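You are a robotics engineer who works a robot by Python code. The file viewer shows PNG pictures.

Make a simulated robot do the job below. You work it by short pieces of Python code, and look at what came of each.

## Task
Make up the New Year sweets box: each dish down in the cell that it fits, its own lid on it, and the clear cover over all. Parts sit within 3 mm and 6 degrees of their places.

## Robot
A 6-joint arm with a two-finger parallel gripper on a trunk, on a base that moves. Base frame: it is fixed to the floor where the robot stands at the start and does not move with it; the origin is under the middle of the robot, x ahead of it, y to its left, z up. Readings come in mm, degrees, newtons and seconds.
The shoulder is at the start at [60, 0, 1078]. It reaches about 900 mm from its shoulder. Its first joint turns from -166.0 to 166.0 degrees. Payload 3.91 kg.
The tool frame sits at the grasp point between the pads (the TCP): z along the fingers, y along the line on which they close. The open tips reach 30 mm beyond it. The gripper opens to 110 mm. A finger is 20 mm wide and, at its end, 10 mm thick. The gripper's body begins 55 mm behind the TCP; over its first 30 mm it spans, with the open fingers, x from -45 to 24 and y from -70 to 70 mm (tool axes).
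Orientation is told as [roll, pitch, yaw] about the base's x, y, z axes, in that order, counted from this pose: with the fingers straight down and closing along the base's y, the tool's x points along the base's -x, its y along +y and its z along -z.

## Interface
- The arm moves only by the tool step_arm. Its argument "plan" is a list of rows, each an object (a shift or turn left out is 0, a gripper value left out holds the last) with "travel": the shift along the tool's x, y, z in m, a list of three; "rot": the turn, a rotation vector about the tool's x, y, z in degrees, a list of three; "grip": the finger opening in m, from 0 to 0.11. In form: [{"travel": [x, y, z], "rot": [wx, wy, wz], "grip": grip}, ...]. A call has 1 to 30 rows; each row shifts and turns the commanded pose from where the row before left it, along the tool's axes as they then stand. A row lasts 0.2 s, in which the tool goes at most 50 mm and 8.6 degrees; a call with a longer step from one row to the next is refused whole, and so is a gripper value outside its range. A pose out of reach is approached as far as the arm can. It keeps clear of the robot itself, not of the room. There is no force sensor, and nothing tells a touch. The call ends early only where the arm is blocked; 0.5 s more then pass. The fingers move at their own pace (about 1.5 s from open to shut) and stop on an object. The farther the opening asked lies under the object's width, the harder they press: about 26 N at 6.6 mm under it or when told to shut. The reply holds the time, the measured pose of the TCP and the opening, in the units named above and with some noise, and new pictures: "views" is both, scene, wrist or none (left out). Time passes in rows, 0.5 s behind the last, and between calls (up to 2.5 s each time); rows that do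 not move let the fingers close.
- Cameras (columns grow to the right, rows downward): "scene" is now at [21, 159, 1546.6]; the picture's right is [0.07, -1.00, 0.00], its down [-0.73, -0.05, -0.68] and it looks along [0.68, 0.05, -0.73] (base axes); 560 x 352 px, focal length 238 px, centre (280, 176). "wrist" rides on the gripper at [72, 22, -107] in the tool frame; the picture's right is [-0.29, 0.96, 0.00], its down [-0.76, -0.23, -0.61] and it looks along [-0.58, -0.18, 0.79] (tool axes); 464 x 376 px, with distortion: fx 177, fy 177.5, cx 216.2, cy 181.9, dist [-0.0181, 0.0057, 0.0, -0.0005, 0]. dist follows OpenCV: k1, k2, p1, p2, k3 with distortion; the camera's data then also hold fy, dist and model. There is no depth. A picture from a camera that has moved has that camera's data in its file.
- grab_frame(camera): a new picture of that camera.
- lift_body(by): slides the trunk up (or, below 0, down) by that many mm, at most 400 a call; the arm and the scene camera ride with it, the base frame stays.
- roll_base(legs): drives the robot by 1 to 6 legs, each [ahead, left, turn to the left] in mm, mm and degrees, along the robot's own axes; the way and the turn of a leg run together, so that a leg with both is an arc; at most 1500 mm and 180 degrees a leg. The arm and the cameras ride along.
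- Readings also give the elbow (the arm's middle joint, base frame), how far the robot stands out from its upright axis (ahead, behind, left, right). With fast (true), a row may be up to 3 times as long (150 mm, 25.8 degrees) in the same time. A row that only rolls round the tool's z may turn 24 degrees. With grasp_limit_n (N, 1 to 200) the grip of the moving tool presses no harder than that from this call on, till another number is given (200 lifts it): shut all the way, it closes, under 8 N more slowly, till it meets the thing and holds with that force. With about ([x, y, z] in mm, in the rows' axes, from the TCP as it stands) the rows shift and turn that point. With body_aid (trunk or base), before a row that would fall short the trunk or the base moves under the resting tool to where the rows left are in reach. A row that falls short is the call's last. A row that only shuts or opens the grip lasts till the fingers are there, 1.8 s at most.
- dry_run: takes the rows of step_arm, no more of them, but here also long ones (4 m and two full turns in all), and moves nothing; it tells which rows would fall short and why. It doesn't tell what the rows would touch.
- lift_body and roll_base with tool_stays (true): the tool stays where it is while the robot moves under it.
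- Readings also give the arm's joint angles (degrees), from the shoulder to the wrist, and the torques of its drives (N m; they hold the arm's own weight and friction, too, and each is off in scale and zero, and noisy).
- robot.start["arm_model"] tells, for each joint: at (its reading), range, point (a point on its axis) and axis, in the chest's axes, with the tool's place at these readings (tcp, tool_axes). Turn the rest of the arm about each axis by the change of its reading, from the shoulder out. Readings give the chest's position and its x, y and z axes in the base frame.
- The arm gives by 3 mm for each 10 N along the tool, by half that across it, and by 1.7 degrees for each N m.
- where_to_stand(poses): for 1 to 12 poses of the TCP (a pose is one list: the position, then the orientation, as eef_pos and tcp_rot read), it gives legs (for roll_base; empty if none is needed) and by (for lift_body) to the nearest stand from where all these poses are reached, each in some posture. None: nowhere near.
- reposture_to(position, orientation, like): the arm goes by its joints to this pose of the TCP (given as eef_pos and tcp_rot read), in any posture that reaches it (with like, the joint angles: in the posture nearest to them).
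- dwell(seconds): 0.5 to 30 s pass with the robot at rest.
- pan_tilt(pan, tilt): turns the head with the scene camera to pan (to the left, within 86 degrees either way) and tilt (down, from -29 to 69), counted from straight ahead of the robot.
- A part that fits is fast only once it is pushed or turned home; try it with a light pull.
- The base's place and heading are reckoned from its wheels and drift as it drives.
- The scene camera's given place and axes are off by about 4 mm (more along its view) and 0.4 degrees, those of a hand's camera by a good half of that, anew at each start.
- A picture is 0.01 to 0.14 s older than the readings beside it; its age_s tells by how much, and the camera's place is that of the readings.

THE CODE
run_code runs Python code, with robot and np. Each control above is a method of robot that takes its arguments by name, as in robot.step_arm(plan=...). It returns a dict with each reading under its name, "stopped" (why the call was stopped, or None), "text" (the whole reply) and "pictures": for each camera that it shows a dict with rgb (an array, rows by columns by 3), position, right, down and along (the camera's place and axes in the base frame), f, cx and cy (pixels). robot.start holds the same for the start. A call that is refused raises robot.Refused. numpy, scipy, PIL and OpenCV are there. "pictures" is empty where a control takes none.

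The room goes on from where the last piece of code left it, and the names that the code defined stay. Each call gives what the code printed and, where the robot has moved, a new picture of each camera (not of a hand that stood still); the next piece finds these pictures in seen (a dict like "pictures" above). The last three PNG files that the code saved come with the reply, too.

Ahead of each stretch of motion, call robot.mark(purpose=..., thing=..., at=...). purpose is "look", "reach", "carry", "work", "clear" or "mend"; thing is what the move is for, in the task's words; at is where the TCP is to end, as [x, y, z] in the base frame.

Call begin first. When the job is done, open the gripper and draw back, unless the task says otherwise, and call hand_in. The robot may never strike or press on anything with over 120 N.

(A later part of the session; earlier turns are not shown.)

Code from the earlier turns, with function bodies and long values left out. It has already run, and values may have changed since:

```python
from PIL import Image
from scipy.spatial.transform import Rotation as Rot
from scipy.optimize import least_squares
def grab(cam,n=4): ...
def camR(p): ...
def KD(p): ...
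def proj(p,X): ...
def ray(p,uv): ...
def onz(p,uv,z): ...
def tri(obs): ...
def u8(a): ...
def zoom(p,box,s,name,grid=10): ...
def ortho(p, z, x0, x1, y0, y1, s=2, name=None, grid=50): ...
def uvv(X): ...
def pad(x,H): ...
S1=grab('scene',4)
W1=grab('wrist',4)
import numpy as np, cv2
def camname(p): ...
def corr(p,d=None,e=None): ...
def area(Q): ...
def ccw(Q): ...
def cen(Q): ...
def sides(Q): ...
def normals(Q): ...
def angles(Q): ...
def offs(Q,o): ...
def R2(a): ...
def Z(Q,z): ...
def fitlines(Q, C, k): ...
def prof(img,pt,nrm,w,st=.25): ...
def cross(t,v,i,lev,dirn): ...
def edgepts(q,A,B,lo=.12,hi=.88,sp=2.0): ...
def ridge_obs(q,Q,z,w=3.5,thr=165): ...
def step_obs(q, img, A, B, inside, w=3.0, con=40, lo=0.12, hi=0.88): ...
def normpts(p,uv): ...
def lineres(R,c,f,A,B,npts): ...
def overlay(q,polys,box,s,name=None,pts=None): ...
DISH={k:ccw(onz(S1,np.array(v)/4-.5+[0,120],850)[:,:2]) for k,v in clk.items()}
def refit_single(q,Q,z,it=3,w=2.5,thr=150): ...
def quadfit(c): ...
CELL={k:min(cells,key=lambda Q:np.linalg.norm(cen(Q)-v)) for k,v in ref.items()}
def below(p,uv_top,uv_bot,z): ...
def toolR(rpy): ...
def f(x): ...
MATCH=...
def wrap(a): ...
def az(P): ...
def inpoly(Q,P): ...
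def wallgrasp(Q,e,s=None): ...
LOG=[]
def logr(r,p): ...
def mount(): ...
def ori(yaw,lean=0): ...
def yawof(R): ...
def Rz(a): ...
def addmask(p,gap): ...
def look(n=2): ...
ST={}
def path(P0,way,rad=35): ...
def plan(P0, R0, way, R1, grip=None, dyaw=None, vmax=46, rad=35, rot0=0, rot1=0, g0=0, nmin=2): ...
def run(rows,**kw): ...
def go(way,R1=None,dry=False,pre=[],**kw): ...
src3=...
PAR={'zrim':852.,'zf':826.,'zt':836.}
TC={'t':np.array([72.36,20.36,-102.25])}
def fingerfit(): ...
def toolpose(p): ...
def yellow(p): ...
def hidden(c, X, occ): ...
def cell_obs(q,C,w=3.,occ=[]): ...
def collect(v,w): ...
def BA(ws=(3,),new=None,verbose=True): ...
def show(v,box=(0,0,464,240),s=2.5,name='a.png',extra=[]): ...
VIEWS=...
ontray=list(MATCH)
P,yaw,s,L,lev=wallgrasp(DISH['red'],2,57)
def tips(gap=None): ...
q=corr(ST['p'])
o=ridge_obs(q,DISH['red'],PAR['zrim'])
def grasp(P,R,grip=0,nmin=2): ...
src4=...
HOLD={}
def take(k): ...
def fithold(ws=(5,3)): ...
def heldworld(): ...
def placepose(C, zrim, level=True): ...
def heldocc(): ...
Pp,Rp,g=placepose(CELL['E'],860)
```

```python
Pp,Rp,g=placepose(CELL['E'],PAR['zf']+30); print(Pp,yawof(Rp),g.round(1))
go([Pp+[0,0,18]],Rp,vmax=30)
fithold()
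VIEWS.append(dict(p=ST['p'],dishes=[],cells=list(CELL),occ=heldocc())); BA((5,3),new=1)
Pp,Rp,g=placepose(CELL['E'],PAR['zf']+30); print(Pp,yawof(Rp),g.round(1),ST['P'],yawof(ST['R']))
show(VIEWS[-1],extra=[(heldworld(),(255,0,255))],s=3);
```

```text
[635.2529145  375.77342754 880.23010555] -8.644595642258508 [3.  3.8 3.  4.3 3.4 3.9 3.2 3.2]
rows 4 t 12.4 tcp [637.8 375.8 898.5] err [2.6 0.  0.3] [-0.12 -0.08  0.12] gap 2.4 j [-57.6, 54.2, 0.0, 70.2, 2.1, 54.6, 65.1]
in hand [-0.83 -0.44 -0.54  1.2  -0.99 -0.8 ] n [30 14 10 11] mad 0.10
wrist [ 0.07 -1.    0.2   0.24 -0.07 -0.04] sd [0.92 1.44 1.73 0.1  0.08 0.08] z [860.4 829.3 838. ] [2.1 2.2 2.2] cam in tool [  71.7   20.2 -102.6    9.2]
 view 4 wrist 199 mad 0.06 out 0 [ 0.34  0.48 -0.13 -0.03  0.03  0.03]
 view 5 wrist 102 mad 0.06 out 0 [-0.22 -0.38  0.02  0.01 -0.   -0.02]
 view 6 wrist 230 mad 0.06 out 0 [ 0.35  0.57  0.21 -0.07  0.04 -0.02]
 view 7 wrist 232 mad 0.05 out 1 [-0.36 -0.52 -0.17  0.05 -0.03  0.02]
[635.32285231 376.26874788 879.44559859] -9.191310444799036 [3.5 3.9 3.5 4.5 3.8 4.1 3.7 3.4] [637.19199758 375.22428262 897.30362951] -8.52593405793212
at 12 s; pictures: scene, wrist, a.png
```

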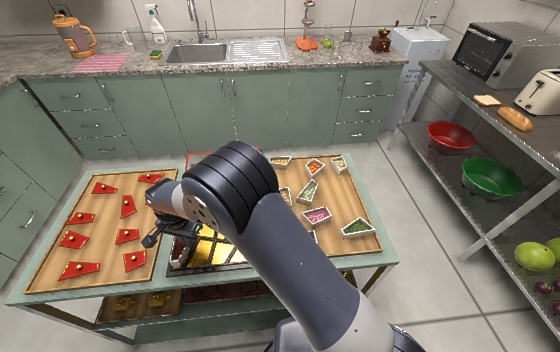

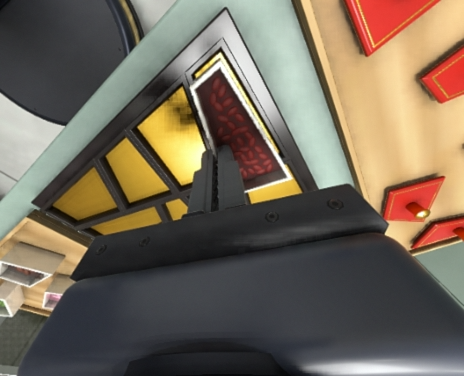

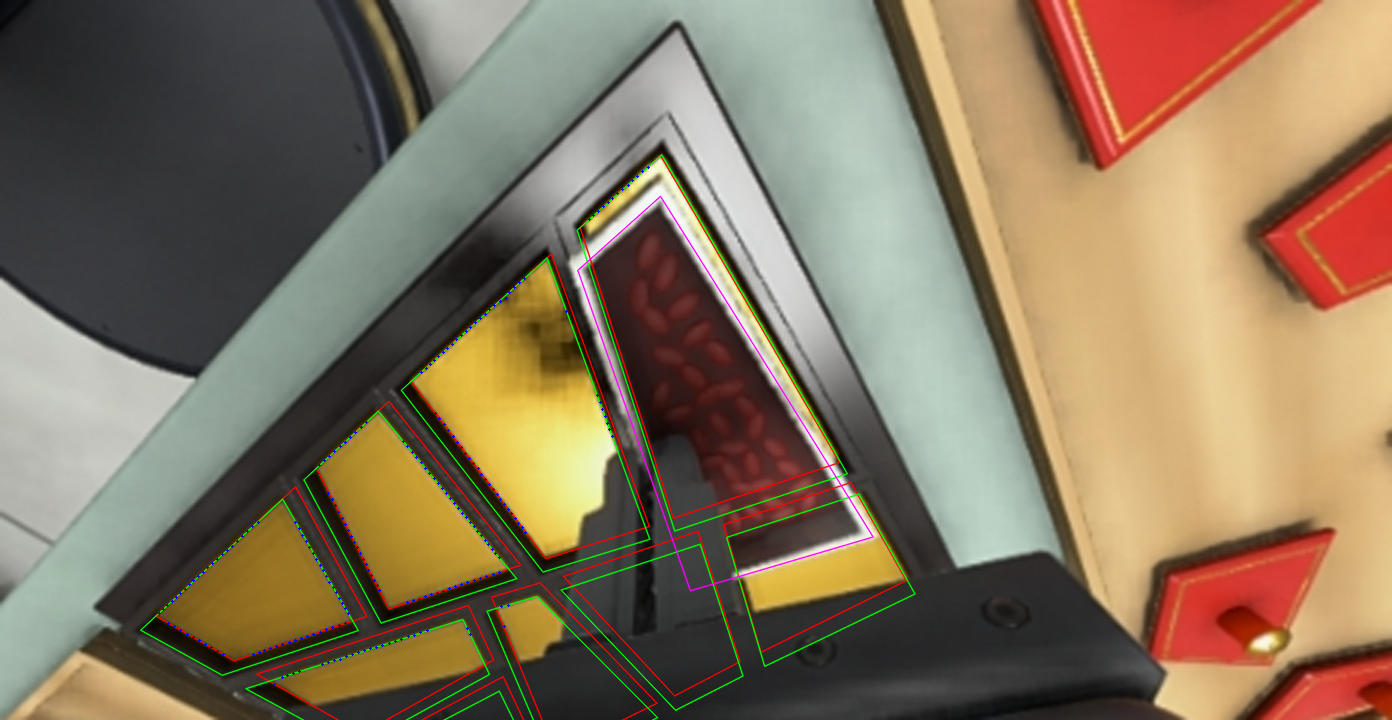

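```python
print(ST['p']['position'],seen['wrist']['position'],ST['r']['pictures']['wrist']['position'])
for i in range(3):
    g_=robot.grab_frame(camera='wrist')['pictures']['wrist']; print(g_['position'],g_['age_s'])
print(np.array([(Rt.T@(c-e)).round(1) for e,Rt,c,Rc in LOG]))
print(ST['r']['text'])
pn=look(); 
for a,b in[(ST['p'],pn)]:
    print(cv2.phaseCorrelate(a['rgb'][0:170,20:180,1].astype(float),b['rgb'][0:170,20:180,1].astype(float)))
vv=dict(p=pn,dishes=[],cells=list(CELL),occ=heldocc()); VIEWS.append(vv); ST['p']=pn; BA((3,),new=1)
```

```text
[ 571.6  402.3 1002.7] [ 571.6  402.3 1002.7] [ 571.6  402.3 1002.7]
[ 571.6  402.3 1002.7] 0.015
[ 571.6  402.3 1002.7] 0.015
[ 571.6  402.3 1002.7] 0.015
[[  69.7   22.3 -105.7]
 [  68.5   23.  -105.9]
 [  71.4   22.5 -105.9]
 [  71.4   21.3 -105.3]
 [  69.9   21.7 -106.6]
 [  72.1   22.6 -105.3]
 [  70.6   23.9 -106.4]]
t: 12.4
eef_pos: [636.1, 371.5, 894.2]
tcp_rot: [1.6, 1.2, -8.5]
finger_gap: 2.4
joint angles: [-57.6, 54.2, 0.0, 70.2, 2.1, 54.6, 65.1]
joint torques: [0.23, -21.73, -0.28, -6.52, 0.04, 0.03, -0.12]
elbow: [502.5, 142.5, 1313.9]
joints allow a turn about the tool's z of: [100.0, -230.0]
trunk travel left (down, up): [-518.0, 72.0]
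robot x, y, heading: [294.1, -90.4, 0.4]
stands out: [405.0, 296.0, 519.0, 296.0]
chest position: [293.2, -88.5, 1077.0]
chest axes: [[1.0, 0.0043, -0.0005], [-0.0043, 1.0, -0.0017], [0.0005, 0.0017, 1.0]]
head pan, tilt: [4.1, 47.2]
((0.00015455363684679924, -0.00020719367951471668), 1.0087400196955134)
wrist [-0.18 -1.26  0.37  0.23 -0.06 -0.  ] sd [0.92 1.43 1.72 0.1  0.08 0.08] z [860.2 829.2 838. ] [2.1 2.2 2.2] cam in tool [  71.8   20.2 -102.6    9.2]
 view 5 wrist 102 mad 0.06 out 0 [-0.22 -0.37  0.02  0.01 -0.   -0.02]
 view 6 wrist 230 mad 0.06 out 0 [ 0.44  0.71  0.27 -0.09  0.05 -0.02]
 view 7 wrist 232 mad 0.04 out 1 [-0.24 -0.33 -0.11  0.03 -0.02  0.01]
 view 8 wrist 213 mad 0.04 out 1 [-0.23 -0.33 -0.11  0.03 -0.02  0.01]
at 12 s; pictures: none, as the robot has not moved
```

```python
VIEWS.pop(); ST['p']=VIEWS[-1]['p']
src3=src3.replace("np.tile([.25,.25,.25,.04,.04,.04],len(VIEWS))","np.tile([.7,.7,.7,.07,.07,.07],len(VIEWS))")
src3=src3.replace("""    Rt=camR(p)@mount()[1].T; return corr({k:v for k,v in p.items() if k!='e'})['position']-Rt@TC['t'],Rt""",
"""    Rt=camR(corr(p,np.zeros(6)))@mount()[1].T; return corr(p)['position']-Rt@TC['t'],Rt""")
keep=(dict(PAR),list(VIEWS),dict(TC)); exec(src3); PAR.update(keep[0]); VIEWS[:]=keep[1]; TC.update(keep[2])
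src4=src4.replace("q=corr({k:v for k,v in p.items() if k!='e'})","q=corr(p)"); h=dict(HOLD); exec(src4); HOLD.update(h)
BA((3,))
for v in VIEWS:
    if camname(v['p'])=='wrist': print(toolpose(v['p'])[0].round(1),(camR(v['p'])@v['p']['e'][:3]).round(2),v['p']['e'][3:].round(2))
HOLD['X0']=(Z(DISH['red'],PAR['zrim'])-toolpose(VIEWS[5]['p'])[0])@toolpose(VIEWS[5]['p'])[1]; fithold()
Pp,Rp,g=placepose(CELL['E'],PAR['zf']+30); print(Pp,yawof(Rp),g.round(1),ST['P'],yawof(ST['R']))
for k,(c,j) in MATCH.items(): print(k,fitlines(DISH[k],CELL[c],0)[4].round(1))
```

```text
wrist [-0.48 -0.73 -0.42  0.2   0.   -0.  ] sd [1.   1.48 1.77 0.14 0.12 0.11] z [861.  829.7 838.3] [2.2 2.3 2.3] cam in tool [  71.9   20.1 -102.6    9.2]
 view 4 wrist 198 mad 0.05 out 0 [ 0.43  0.73 -0.23 -0.02  0.03  0.  ]
 view 5 wrist 103 mad 0.05 out 0 [-0.1  -0.38  0.02 -0.    0.   -0.02]
 view 6 wrist 237 mad 0.06 out 0 [ 0.46  0.76  0.16 -0.03  0.02 -0.01]
 view 7 wrist 238 mad 0.05 out 1 [-0.43 -0.69 -0.07  0.02 -0.01  0.02]
[ 756.3 -150.5 1064.5] [-0.75 -0.46 -0.23] [ 0.03 -0.02 -0.04]
[ 862.3 -159.1  914. ] [ 0.32  0.16 -0.14] [ 0.   -0.03  0.05]
[ 941.7 -104.3  905.2] [0.54 0.31 0.63] [-0.02  0.03  0.  ]
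[ 941.8 -104.9  881.8] [-0.31 -0.02 -0.25] [-0.    0.   -0.02]
[638.4 378.3 946.2] [0.83 0.12 0.34] [-0.03  0.02 -0.01]
[636.2 374.8 897.6] [-0.72 -0.12 -0.35] [ 0.02 -0.01  0.02]
in hand [-0.33 -0.62 -0.29  1.38 -1.01 -0.65] n [30 14 10 11] mad 0.10
[635.0052015  376.22567209 880.1298298 ] -8.945085662055716 [3.2 3.7 3.6 4.4 3.9 3.9 3.5 3.1] [636.23234735 374.80218139 897.60836531] -8.543788151314375
date [3.2 4.2 3.4 3.7 3.7 3.3 3.6 3.8]
nut [2.7 3.9 3.4 4.2 3.7 3.6 3.1 3.5]
green [3.5 3.9 3.1 4.4 3.2 4.4 3.9 3.6]
orange [3.4 4.  4.2 2.8 3.8 3.4 3.  4.7]
lgreen [3.4 3.1 3.8 2.9 3.9 3.1 3.3 2.9]
red [3.2 3.7 3.6 4.4 3.9 3.9 3.5 3.1]
pink [3.1 3.4 2.8 3.1 2.7 3.6 2.8 4.1]
fr [2.9 3.7 3.9 3.4 4.3 1.8 3.5 2.5]
fl [4.3 2.9 4.1 2.8 3.9 2.3 3.9 3.1]
at 12 s; pictures: none, as the robot has not moved
```

```python
def setdown(Pp,Rp,opento=10,via=9):
    way=[Pp+[0,0,via],Pp] if ST['P'][2]-Pp[2]>via+3 else [Pp]
    rows=plan(ST['P'],ST['R'],way,Rp,vmax=9,rad=4,rot1=via)+[{'travel':[0,0,0]},{'grip':opento/1000}]
    r=run(rows); print('rows',len(rows),'t',r['t'],'tcp',ST['P'].round(1),'err',(ST['P']-Pp).round(1),'gap',r['finger_gap'],r['joint torques'])
def fitplaced(k,ws=(5,3),p=None,Q0=None,z0=None):
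    q=corr(p or ST['p']); R=camR(q); Q=DISH[k]; a,t,*_=fitlines(Q,CELL[MATCH[k][0]],0); Q=Q@R2(a).T+t; c=cen(Q); X0=Z(Q-c,0); c=np.r_[c,PAR['zf']+30]
    def model(x): return X0@Rot.from_rotvec(np.radians(x[3:])).as_matrix().T+c+x[:3]
    x=np.zeros(6)
    for w in ws:
        o=ridge_obs(q,model(x),0,w,150); N=normpts(q,o[:,1:3]); e=o[:,0].astype(int)
        def f(x):
            X=model(x); return np.r_[lineres(R,q['position'],q['f'],X[e],X[(e+1)%4],N)/.5,x/[3,3,3,3,3,3]*.7]
        s=least_squares(f,x,loss='soft_l1',f_scale=.7); x=s.x
    print(k,'in cell: shift/turn',x.round(1),'n',np.bincount(e,minlength=4),'mad %.2f'%np.median(abs(s.fun[:-6]*.5))); return model(x)
setdown(Pp,Rp)
PLACED={}
def placedocc(): return [(ccw(offs(X[:,:2],1.5)),829,X[:,2].max()+1) for X in PLACED.values()]
PLACED['red']=fitplaced('red')
free=[c for c in CELL if c!='E']
VIEWS.append(dict(p=ST['p'],dishes=[],cells=free,occ=placedocc())); BA((3,),new=1)
PLACED['red']=fitplaced('red')
show(VIEWS[-1],extra=[(PLACED['red'],(255,0,255))],s=3);
```

```text
rows 6 t 13.9 tcp [636.5 376.2 885.5] err [ 1.5 -0.   5.3] gap 10.0 [-0.05, -16.27, -0.53, -5.31, 0.05, -1.1, -0.09]
red in cell: shift/turn [ 1.1  2.5  6.5 -2.3  0.2 -0.2] n [30 14  9  9] mad 0.06
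wrist [-0.85 -0.94 -0.39  0.2   0.    0.07] sd [0.99 1.48 1.76 0.14 0.12 0.1 ] z [860.9 829.7 838.6] [2.2 2.3 2.3] cam in tool [  71.9   20.1 -102.6    9.2]
 view 5 wrist 103 mad 0.04 out 0 [-0.06 -0.33  0.03 -0.    0.   -0.02]
 view 6 wrist 237 mad 0.07 out 0 [ 0.84  1.15  0.29 -0.05  0.02 -0.01]
 view 7 wrist 238 mad 0.04 out 1 [ 0.04 -0.23 -0.02  0.01 -0.01  0.02]
 view 8 wrist 200 mad 0.05 out 0 [-1.   -0.93 -0.2   0.03 -0.   -0.01]
red in cell: shift/turn [-0.7  1.7  5.9 -2.2  0.3 -0.2] n [30 14  9  9] mad 0.06
at 14 s; pictures: scene, wrist, a.png
```

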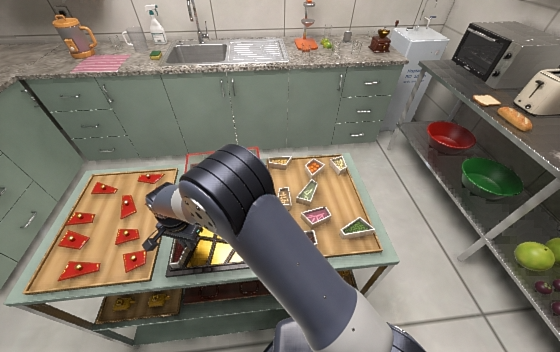

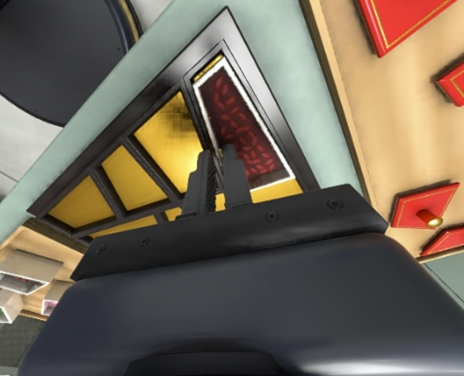

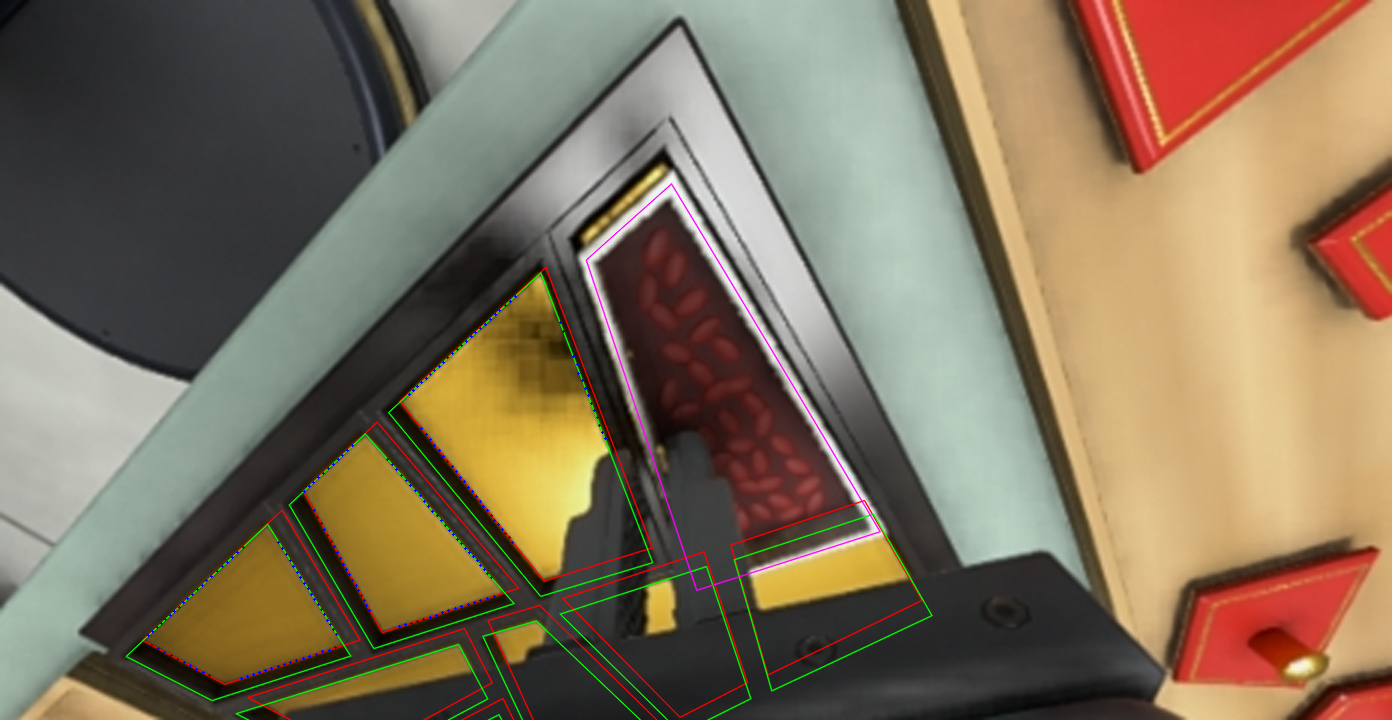

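```python
def prism(X,h,col=(0,0,255)):
    n=np.cross(X[1]-X[0],X[2]-X[0]); n/=np.linalg.norm(n); return (X-n*h,col)
v=VIEWS[3]; a=overlay(corr(v['p']),[(Z(offs(DISH[k],1.5),PAR['zrim']),(0,255,255)) for k in['lgreen','red','pink']]+[(Z(offs(DISH[k],1.5),PAR['zrim']-30),(0,0,255)) for k in['lgreen','red','pink']],(255,0,440,195),4)
X=PLACED['red']; Xo=np.c_[offs(X[:,:2],1.5),X[:,2]]
pp=corr(ST['p']); pp['rgb']=255*(pp['rgb']/255)**.7
b=overlay(pp,[],(170,25,310,220),4)
c=overlay(pp,[(Xo,(255,0,255)),prism(Xo,30),(Z(CELL['E'],PAR['zt']),(0,255,0)),(Z(CELL['E'],PAR['zf']),(255,0,0))],(170,25,310,220),4)
Image.fromarray(np.hstack([a,b,c])).save('a.png')
zoom(pp,(175,35,255,115),11,'b.png',0); print(X.round(1),CELL['E'].round(1),ST['P'])
```

```text
[[675.5 428.  864.2]
 [573.9 408.2 865.5]
 [578.1 387.  866.3]
 [670.2 372.6 866.3]] [[679.4 430.5]
 [570.3 409.6]
 [575.5 381.8]
 [675.1 366.8]] [634.88456214 375.44678931 884.85052022]
at 14 s; pictures: a.png, b.png
```

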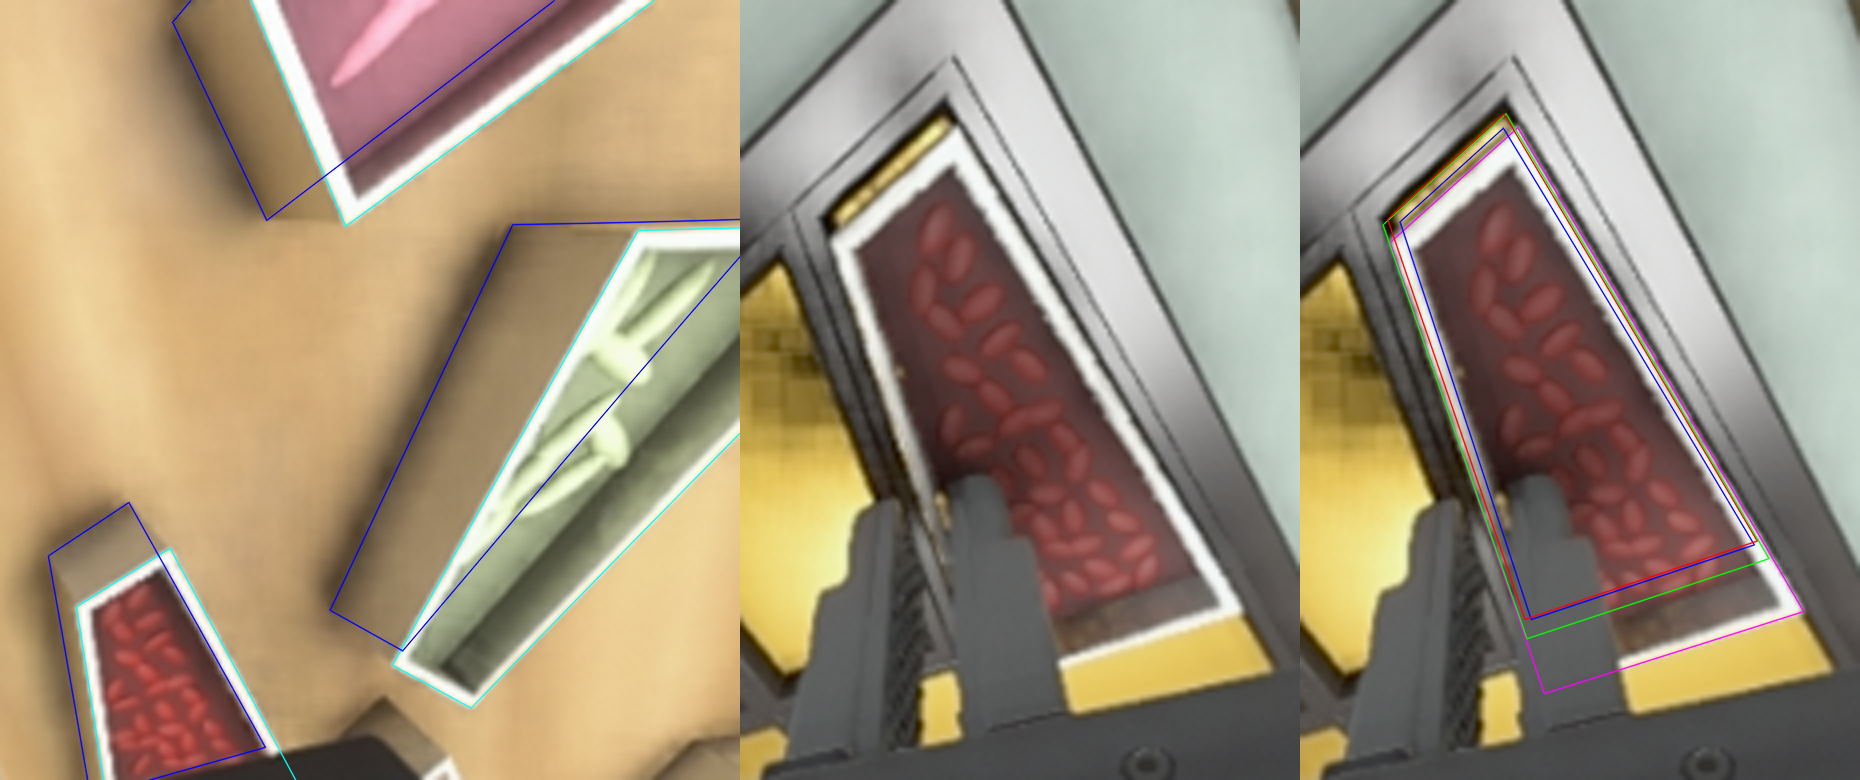

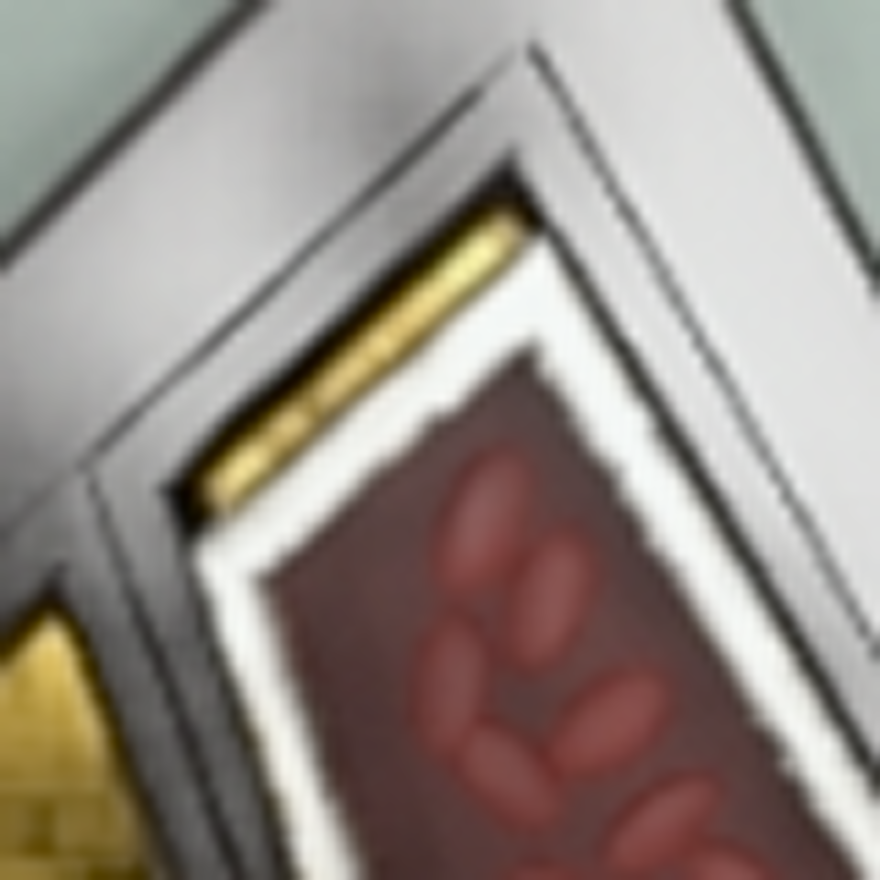

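```python
S3=grab('scene',4); q=corr(S3)
a=overlay(q,[],(155,215,225,285),10); b=overlay(q,[(Xo,(255,0,255)),prism(Xo,30),(Z(CELL['E'],PAR['zt']),(0,255,0)),(Z(CELL['F'],PAR['zt']),(0,255,0))],(155,215,225,285),10)
Image.fromarray(np.hstack([a,b])).save('a.png')
cs1,cw1=corr(S1),corr(W1)
for n,a,b in [('trayc',(381.5,249.5),(156.5,69)),('tabc',(398,261),(123.3,61))]:
    X,rr=tri([(cs1,a),(cw1,b)]); print(n,X.round(1),rr)
c6,c7,c8=[corr(VIEWS[i]['p']) for i in(6,7,8)]
f3=lambda u:(np.array(u)+.5)/3-.5
print('box corner NL',tri([(c6,f3((660,39))),(c7,f3((678,22))),(c8,f3((680,19))),(cs1,(165.6,275))]))
print('box corner NR',tri([(c6,f3((174,531))),(c7,f3((96,608))),(c8,f3((80,632))),(cs1,(267.7,263.6))]))
def dist(C,e,P): return ((np.atleast_2d(P)-C[e])@normals(C)[e]).round(1)
for k in CELL: print(k,CELL[k].round(1).tolist())
print('E far vs F,G,H',dist(CELL['E'],3,np.vstack([CELL[c] for c in 'FGHA'])))
print('E right vs F',dist(CELL['E'],2,CELL['F']),'F right vs G',dist(CELL['F'],2,CELL['G']),'G vs H',dist(CELL['G'],2,CELL['H']))
```

```text
trayc [ 682.1 -229.1  836. ] [array([0.2, 0. ]), array([ 0.3, -0. ])]
tabc [ 656.  -280.3  819.2] [array([ 0.3, -0. ]), array([ 0.6, -0.2])]
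box corner NL (array([550.33187618, 422.49746093, 833.44505329]), [array([-0.7,  1.7]), array([-0.5,  2.1]), array([-0.5,  1.7]), array([-1.1,  0.6])])
box corner NR (array([608.11913422, 125.86285676, 830.25148483]), [array([0.1, 0.4]), array([0.3, 0.6]), array([0.7, 0.8]), array([-0.2,  0.9])])
A [[746.9, 443.2], [689.1, 432.4], [686.0, 383.1], [761.4, 372.4]]
B [[762.1, 362.5], [684.4, 373.0], [680.6, 313.9], [771.2, 324.6]]
C [[772.0, 314.2], [679.6, 303.8], [677.1, 280.3], [786.0, 246.3]]
D [[787.5, 236.3], [720.8, 256.9], [735.5, 165.6], [797.7, 179.2]]
M [[709.5, 259.0], [676.5, 268.9], [667.3, 152.3], [725.1, 164.3]]
E [[679.4, 430.5], [570.3, 409.6], [575.5, 381.8], [675.1, 366.8]]
F [[674.1, 356.4], [577.7, 371.3], [589.3, 311.0], [669.7, 312.1]]
G [[668.2, 301.2], [591.3, 300.1], [599.2, 260.0], [663.1, 237.0]]
H [[621.5, 143.9], [656.2, 150.7], [662.2, 225.5], [601.4, 247.5]]
E far vs F,G,H [ -0.2 -97.5 -81.8  -1.7  -2.4 -79.  -68.5  -3.1 -38.3  -4.2  -3.3 -65.4
  66.5   9.5   9.8  85.7]
E right vs F [10.4 10.1 67.9 54.9] F right vs G [10.9 10.9 51.2 75.1] G vs H [101.6  83.5  11.1  11. ]
at 14 s; pictures: a.png
```

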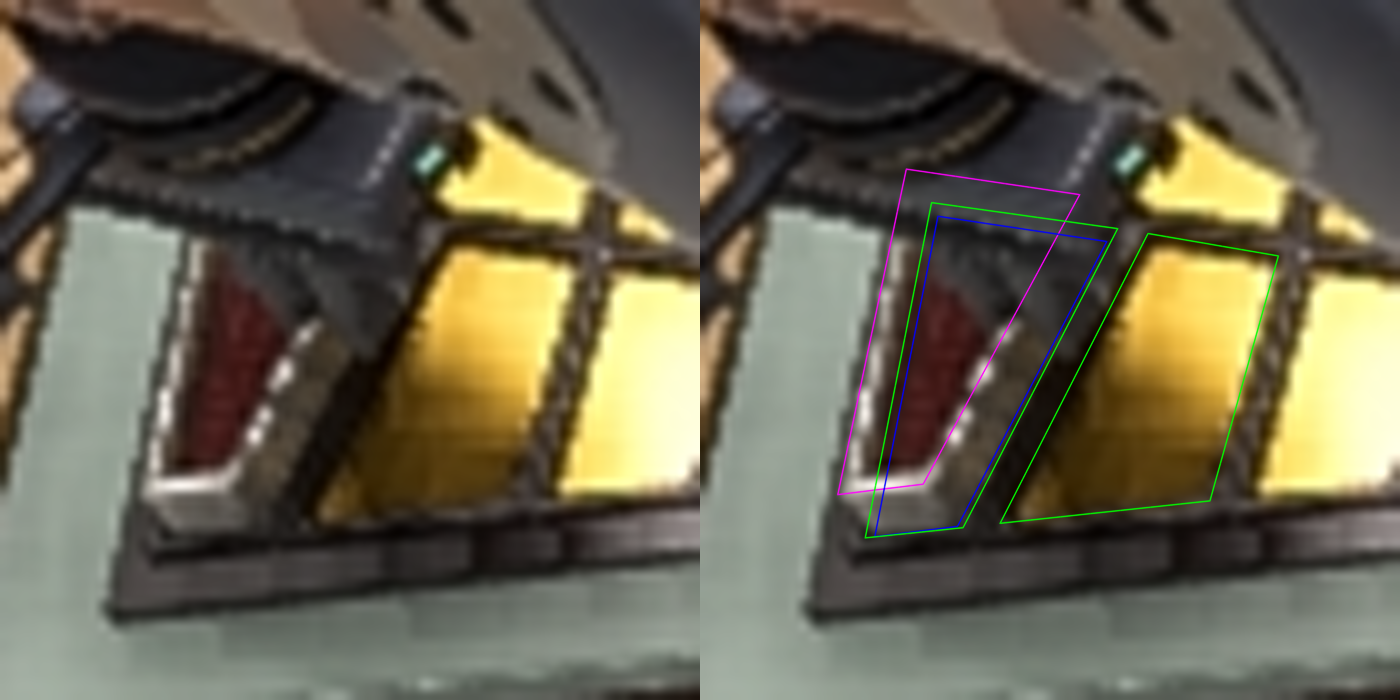

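```python
from scipy.ndimage import gaussian_filter
def sweep(ia,ib,region,zs,sig=8):
    x0,x1,y0,y1=region; out=[]
    for z in zs:
        ims=[ortho(corr(VIEWS[i]['p']),z,x0,x1,y0,y1,1,None,0).astype(float).mean(2) for i in(ia,ib)]
        ims=[np.log(m) for m in ims]; ims=[gaussian_filter(m,1.5)-gaussian_filter(m,sig) for m in ims]
        out.append(np.corrcoef(ims[0].ravel(),ims[1].ravel())[0,1])
    return np.round(out,3)
zs=np.arange(815,841,2); print(zs)
print(sweep(1,3,(825,880,-150,-50),zs)); print(sweep(3,4,(845,875,-190,-50),zs)); 
ims=[ortho(corr(VIEWS[i]['p']),831,780,1000,-240,40,2,None,0) for i in(1,3,4)]
Image.fromarray(np.hstack(ims)).save('a.png')
ims=[ortho(corr(VIEWS[i]['p']),830,535,720,290,470,3.2,None,20) for i in(6,7,8)]
Image.fromarray(np.hstack(ims)).save('b.png')
```

```text
[815 817 819 821 823 825 827 829 831 833 835 837 839]
[0.098 0.094 0.092 0.091 0.087 0.085 0.088 0.091 0.086 0.072 0.057 0.047
 0.042]
code27:7: RuntimeWarning: divide by zero encountered in log
  ims=[np.log(m) for m in ims]; ims=[gaussian_filter(m,1.5)-gaussian_filter(m,sig) for m in ims]
code27:7: RuntimeWarning: invalid value encountered in subtract
  ims=[np.log(m) for m in ims]; ims=[gaussian_filter(m,1.5)-gaussian_filter(m,sig) for m in ims]
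[nan nan nan nan nan nan nan nan nan nan nan nan nan]
at 14 s; pictures: a.png, b.png
```

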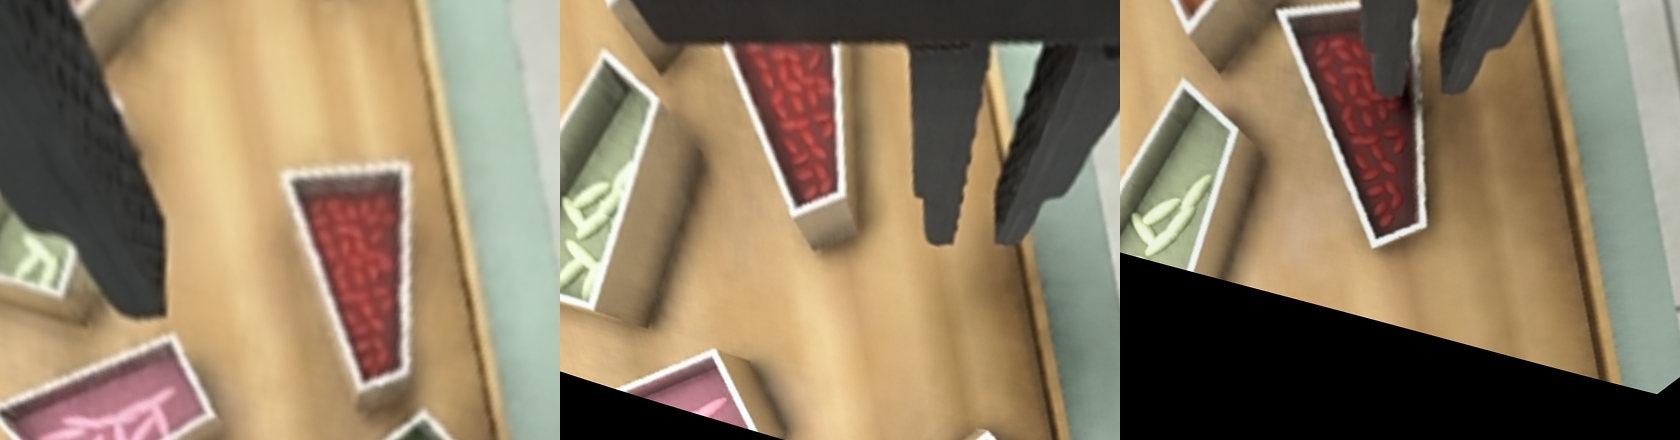

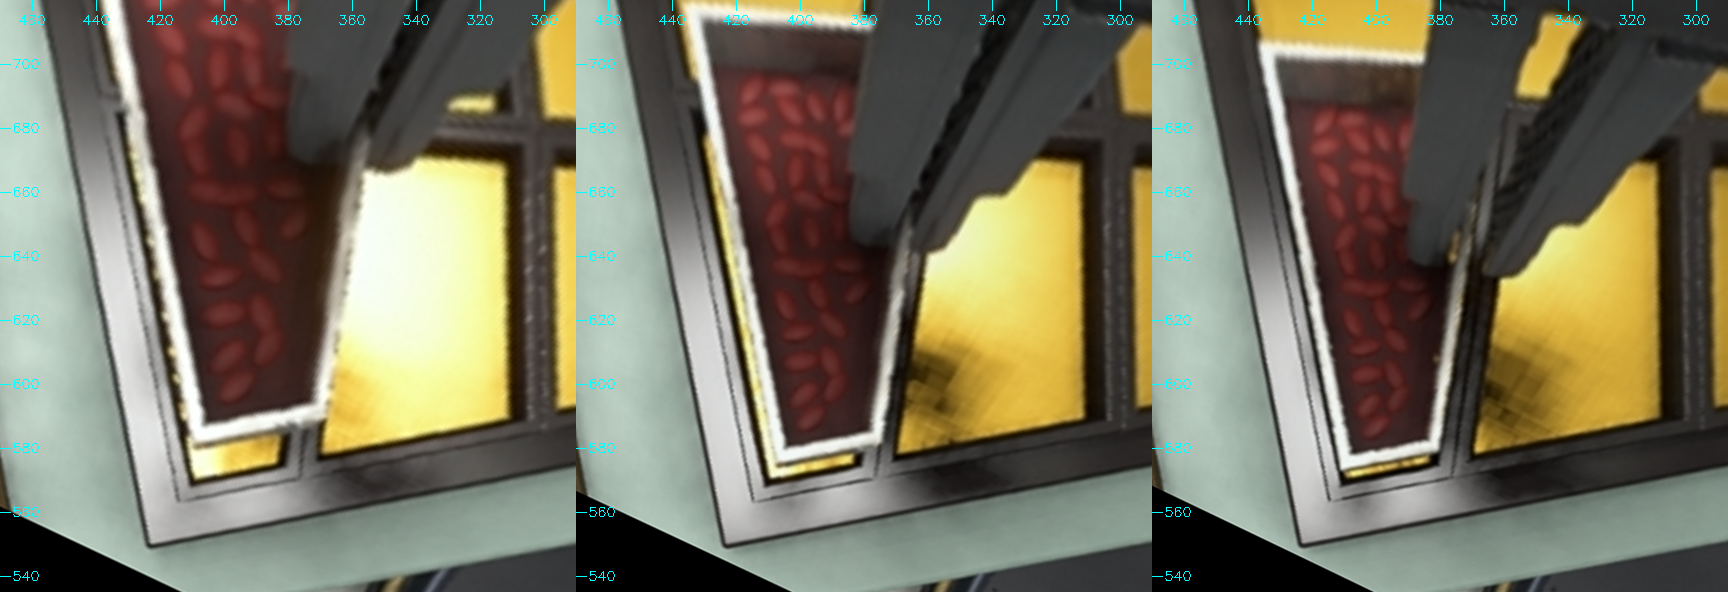

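```python
robot.mark(purpose='clear',thing='dish of red seeds',at=[635,376,900])
r=go([ST['P']+[0,0,19]],vmax=15); print(r['joint torques'])
VIEWS.append(dict(p=ST['p'],dishes=[],cells=free,occ=placedocc())); BA((3,),new=1)
PLACED['red']=X=fitplaced('red'); Xo=np.c_[offs(X[:,:2],1.5),X[:,2]]; print(ST['P'])
pp=corr(ST['p']); pp['rgb']=255*(pp['rgb']/255)**.7
b=overlay(pp,[],(170,25,310,220),4)
c=overlay(pp,[(Xo,(255,0,255)),prism(Xo,30),(Z(CELL['E'],PAR['zt']),(0,255,0)),(Z(CELL['E'],PAR['zf']),(255,0,0))],(170,25,310,220),4)
Image.fromarray(np.hstack([b,c])).save('a.png')
```

```text
rows 3 t 15.0 tcp [635.3 375.7 898.8] err [ 0.4  0.3 -5.1] [ 0.09  0.2  -0.01] gap 10.4 j [-57.8, 54.2, 0.0, 69.8, 2.0, 55.2, 65.9]
[-0.4, -21.78, -0.44, -5.86, 0.01, 0.06, 0.03]
wrist [-0.8  -0.89 -0.38  0.19  0.    0.06] sd [0.98 1.48 1.76 0.14 0.12 0.1 ] z [860.9 829.7 838.6] [2.2 2.2 2.2] cam in tool [  71.9   20.1 -102.6    9.2]
 view 6 wrist 237 mad 0.07 out 0 [ 0.7   1.1   0.38 -0.05  0.02 -0.01]
 view 7 wrist 238 mad 0.05 out 1 [-0.15 -0.29  0.13  0.01 -0.01  0.02]
 view 8 wrist 200 mad 0.05 out 0 [-1.2  -0.98 -0.04  0.04 -0.01 -0.01]
 view 9 wrist 219 mad 0.05 out 2 [ 0.61  0.18 -0.39 -0.01  0.02  0.  ]
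red in cell: shift/turn [-0.6  1.6  5.6 -1.   0.6 -0.2] n [30 13 13  7] mad 0.07
[635.61897142 376.30029204 899.25595535]
at 15 s; pictures: scene, wrist, a.png
```

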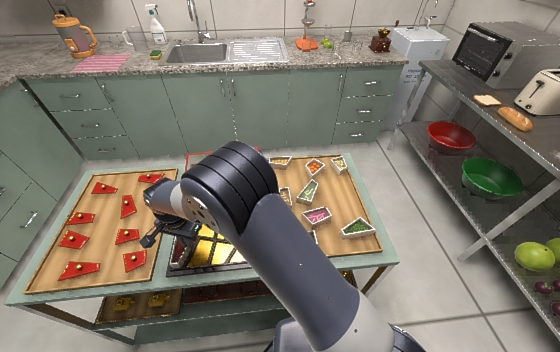

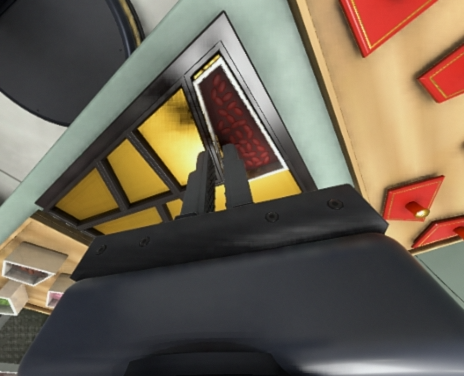

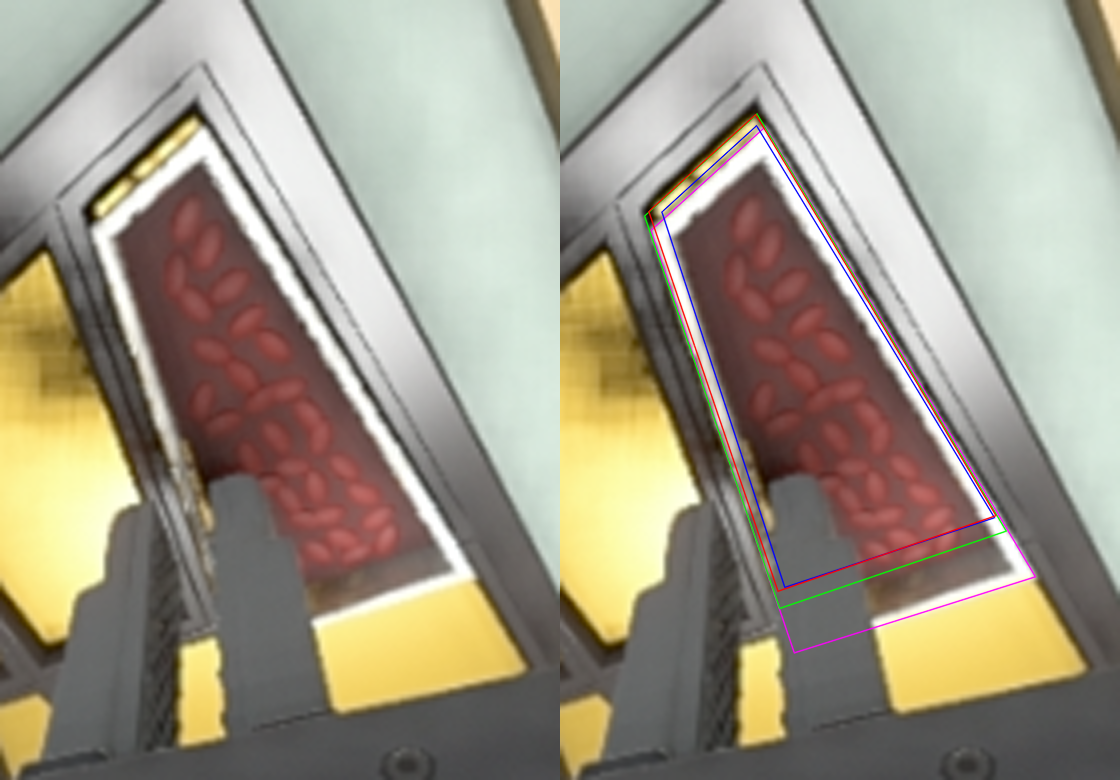

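```python
P,yaw,s,L,lev=wallgrasp(DISH['pink'],2); print(P,yaw)
robot.mark(purpose='reach',thing='dish of pink sweets',at=[*P.round(1).tolist(),882])
mid=np.array([685,235,950.])
go([np.r_[ST['P'][:2],935],mid],ori(-22),grip=14,g0=15,rot0=10,rad=20)
VIEWS.append(dict(p=ST['p'],dishes=[],cells=free,occ=placedocc())); BA((5,3),new=1)
PLACED['red']=X=fitplaced('red'); Xo=np.c_[offs(X[:,:2],1.5),X[:,2]]
show(VIEWS[-1],extra=[(Xo,(255,0,255)),prism(Xo,30)],s=3); zoom(ST['p'],(270,0,464,170),5,'b.png',0);
```

```text
[761.81629658 -36.27696174] -58.17146057683366
rows 6 t 16.5 tcp [683.5 234.5 950.8] err [-1.5 -0.5  0.8] [ 0.38 -0.1  -0.1 ] gap 14.6 j [-43.9, 39.4, 0.0, 87.2, 0.2, 53.1, 65.9]
wrist [-0.62 -0.42  0.24  0.18  0.01  0.08] sd [0.91 1.45 1.71 0.11 0.1  0.09] z [860.5 830.8 837.6] [2.1 2.2 2.1] cam in tool [  71.9   20.  -102.6    9.2]
 view 7 wrist 238 mad 0.07 out 1 [-0.1  -0.36  0.12  0.01 -0.02  0.03]
 view 8 wrist 200 mad 0.06 out 0 [-1.09 -1.06 -0.16  0.03 -0.02 -0.01]
 view 9 wrist 219 mad 0.06 out 2 [ 0.66  0.1  -0.43 -0.01  0.01  0.01]
 view 10 wrist 518 mad 0.08 out 0 [-0.31  0.55  0.26 -0.01  0.02 -0.03]
red in cell: shift/turn [ 1.2 -0.1  0.2 -0.1 -0.2  0.6] n [0 0 0 4] mad 0.03
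at 17 s; pictures: scene, wrist, a.png, b.png
```

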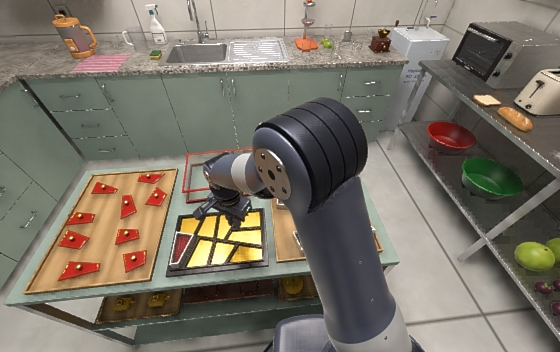

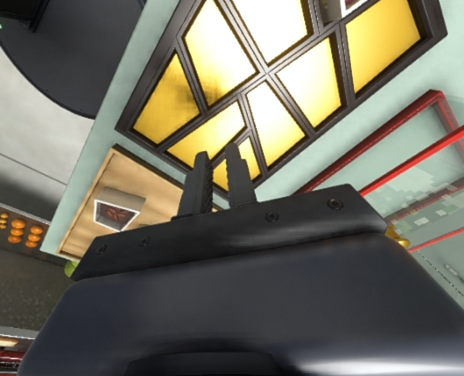

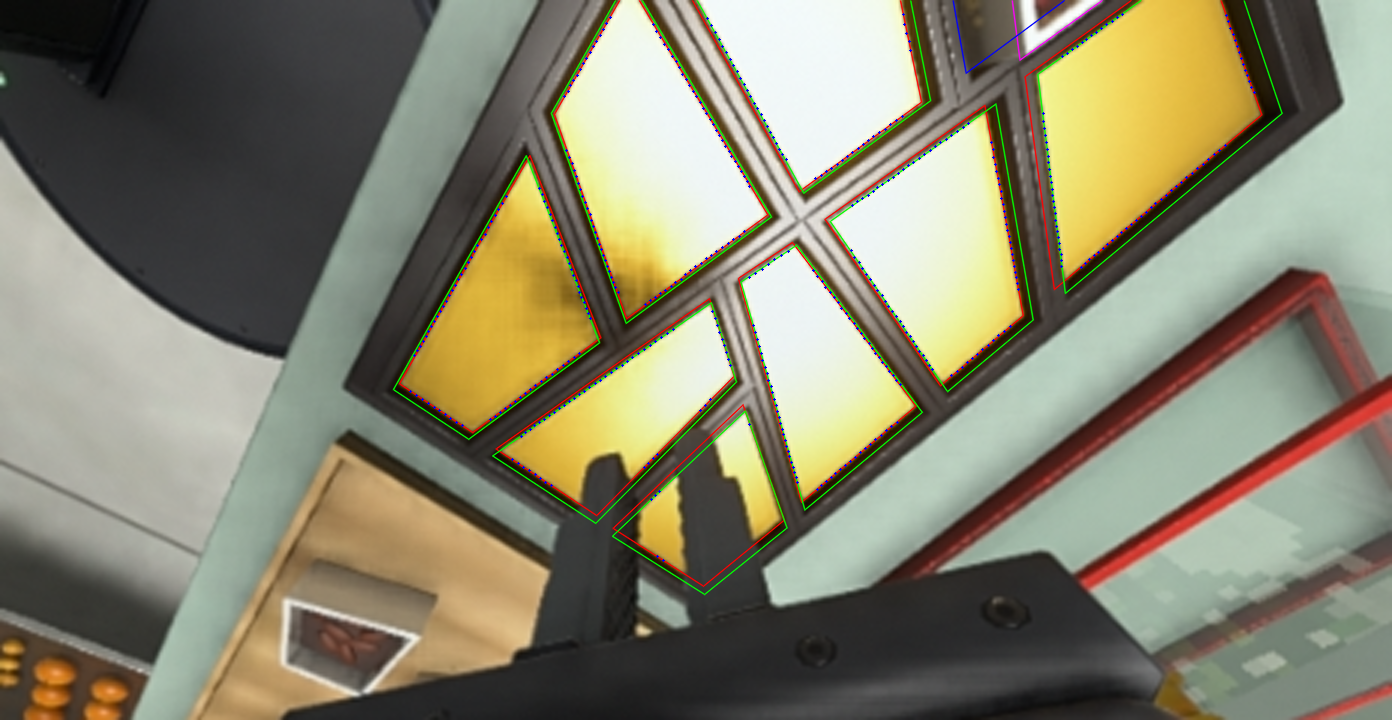

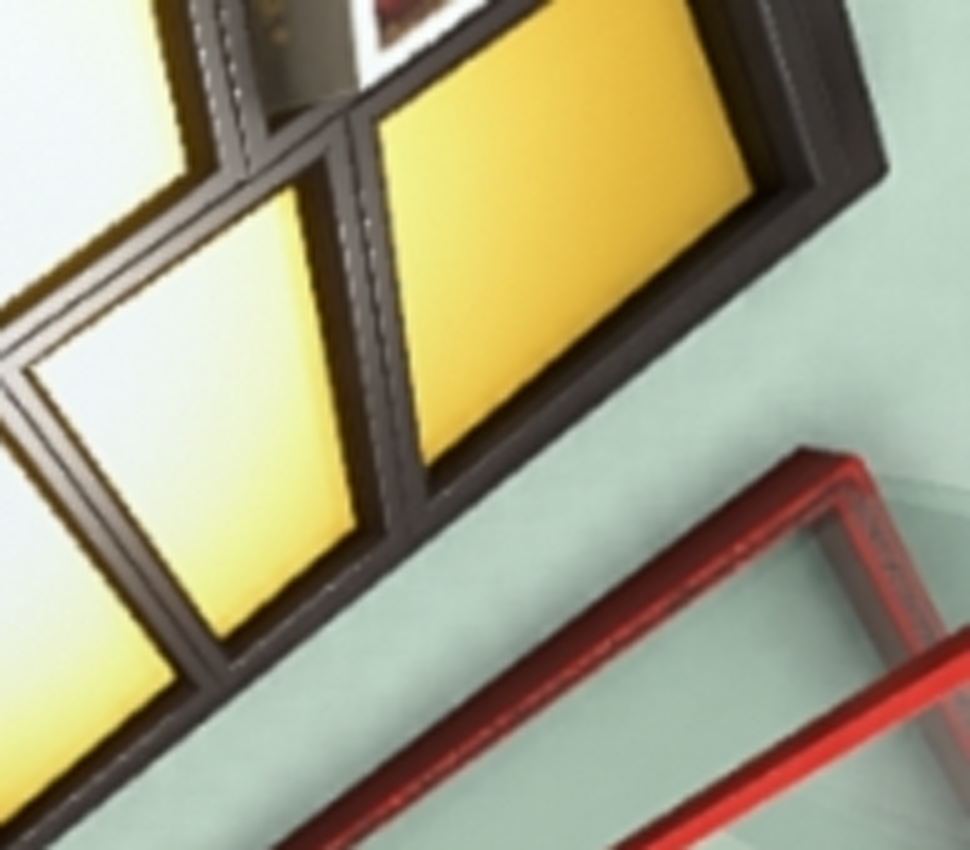

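```python
PLACED['red']=X=fitplaced('red',p=VIEWS[9]['p']); Xo=np.c_[offs(X[:,:2],1.5),X[:,2]]
pp=corr(ST['p']); pp['rgb']=255*(pp['rgb']/255)**.55
b=overlay(pp,[],(295,0,375,50),10)
c=overlay(pp,[(Xo,(255,0,255)),prism(Xo,30),(Z(CELL['E'],PAR['zf']),(255,0,0))],(295,0,375,50),10)
ims=[]
for i in (7,9,10):
    pp=corr(VIEWS[i]['p']); pp['rgb']=255*(pp['rgb']/255)**.6; ims.append(ortho(pp,840,570,700,270,380,4.8,None,10))
im=np.hstack(ims); top=np.hstack([b,c])[:,:im.shape[1]]
Image.fromarray(np.vstack([top,im])).save('a.png')
```

```text
red in cell: shift/turn [ 0.   1.   4.1 -1.   0.7 -0.2] n [30 12 13  7] mad 0.07
at 17 s; pictures: a.png
```

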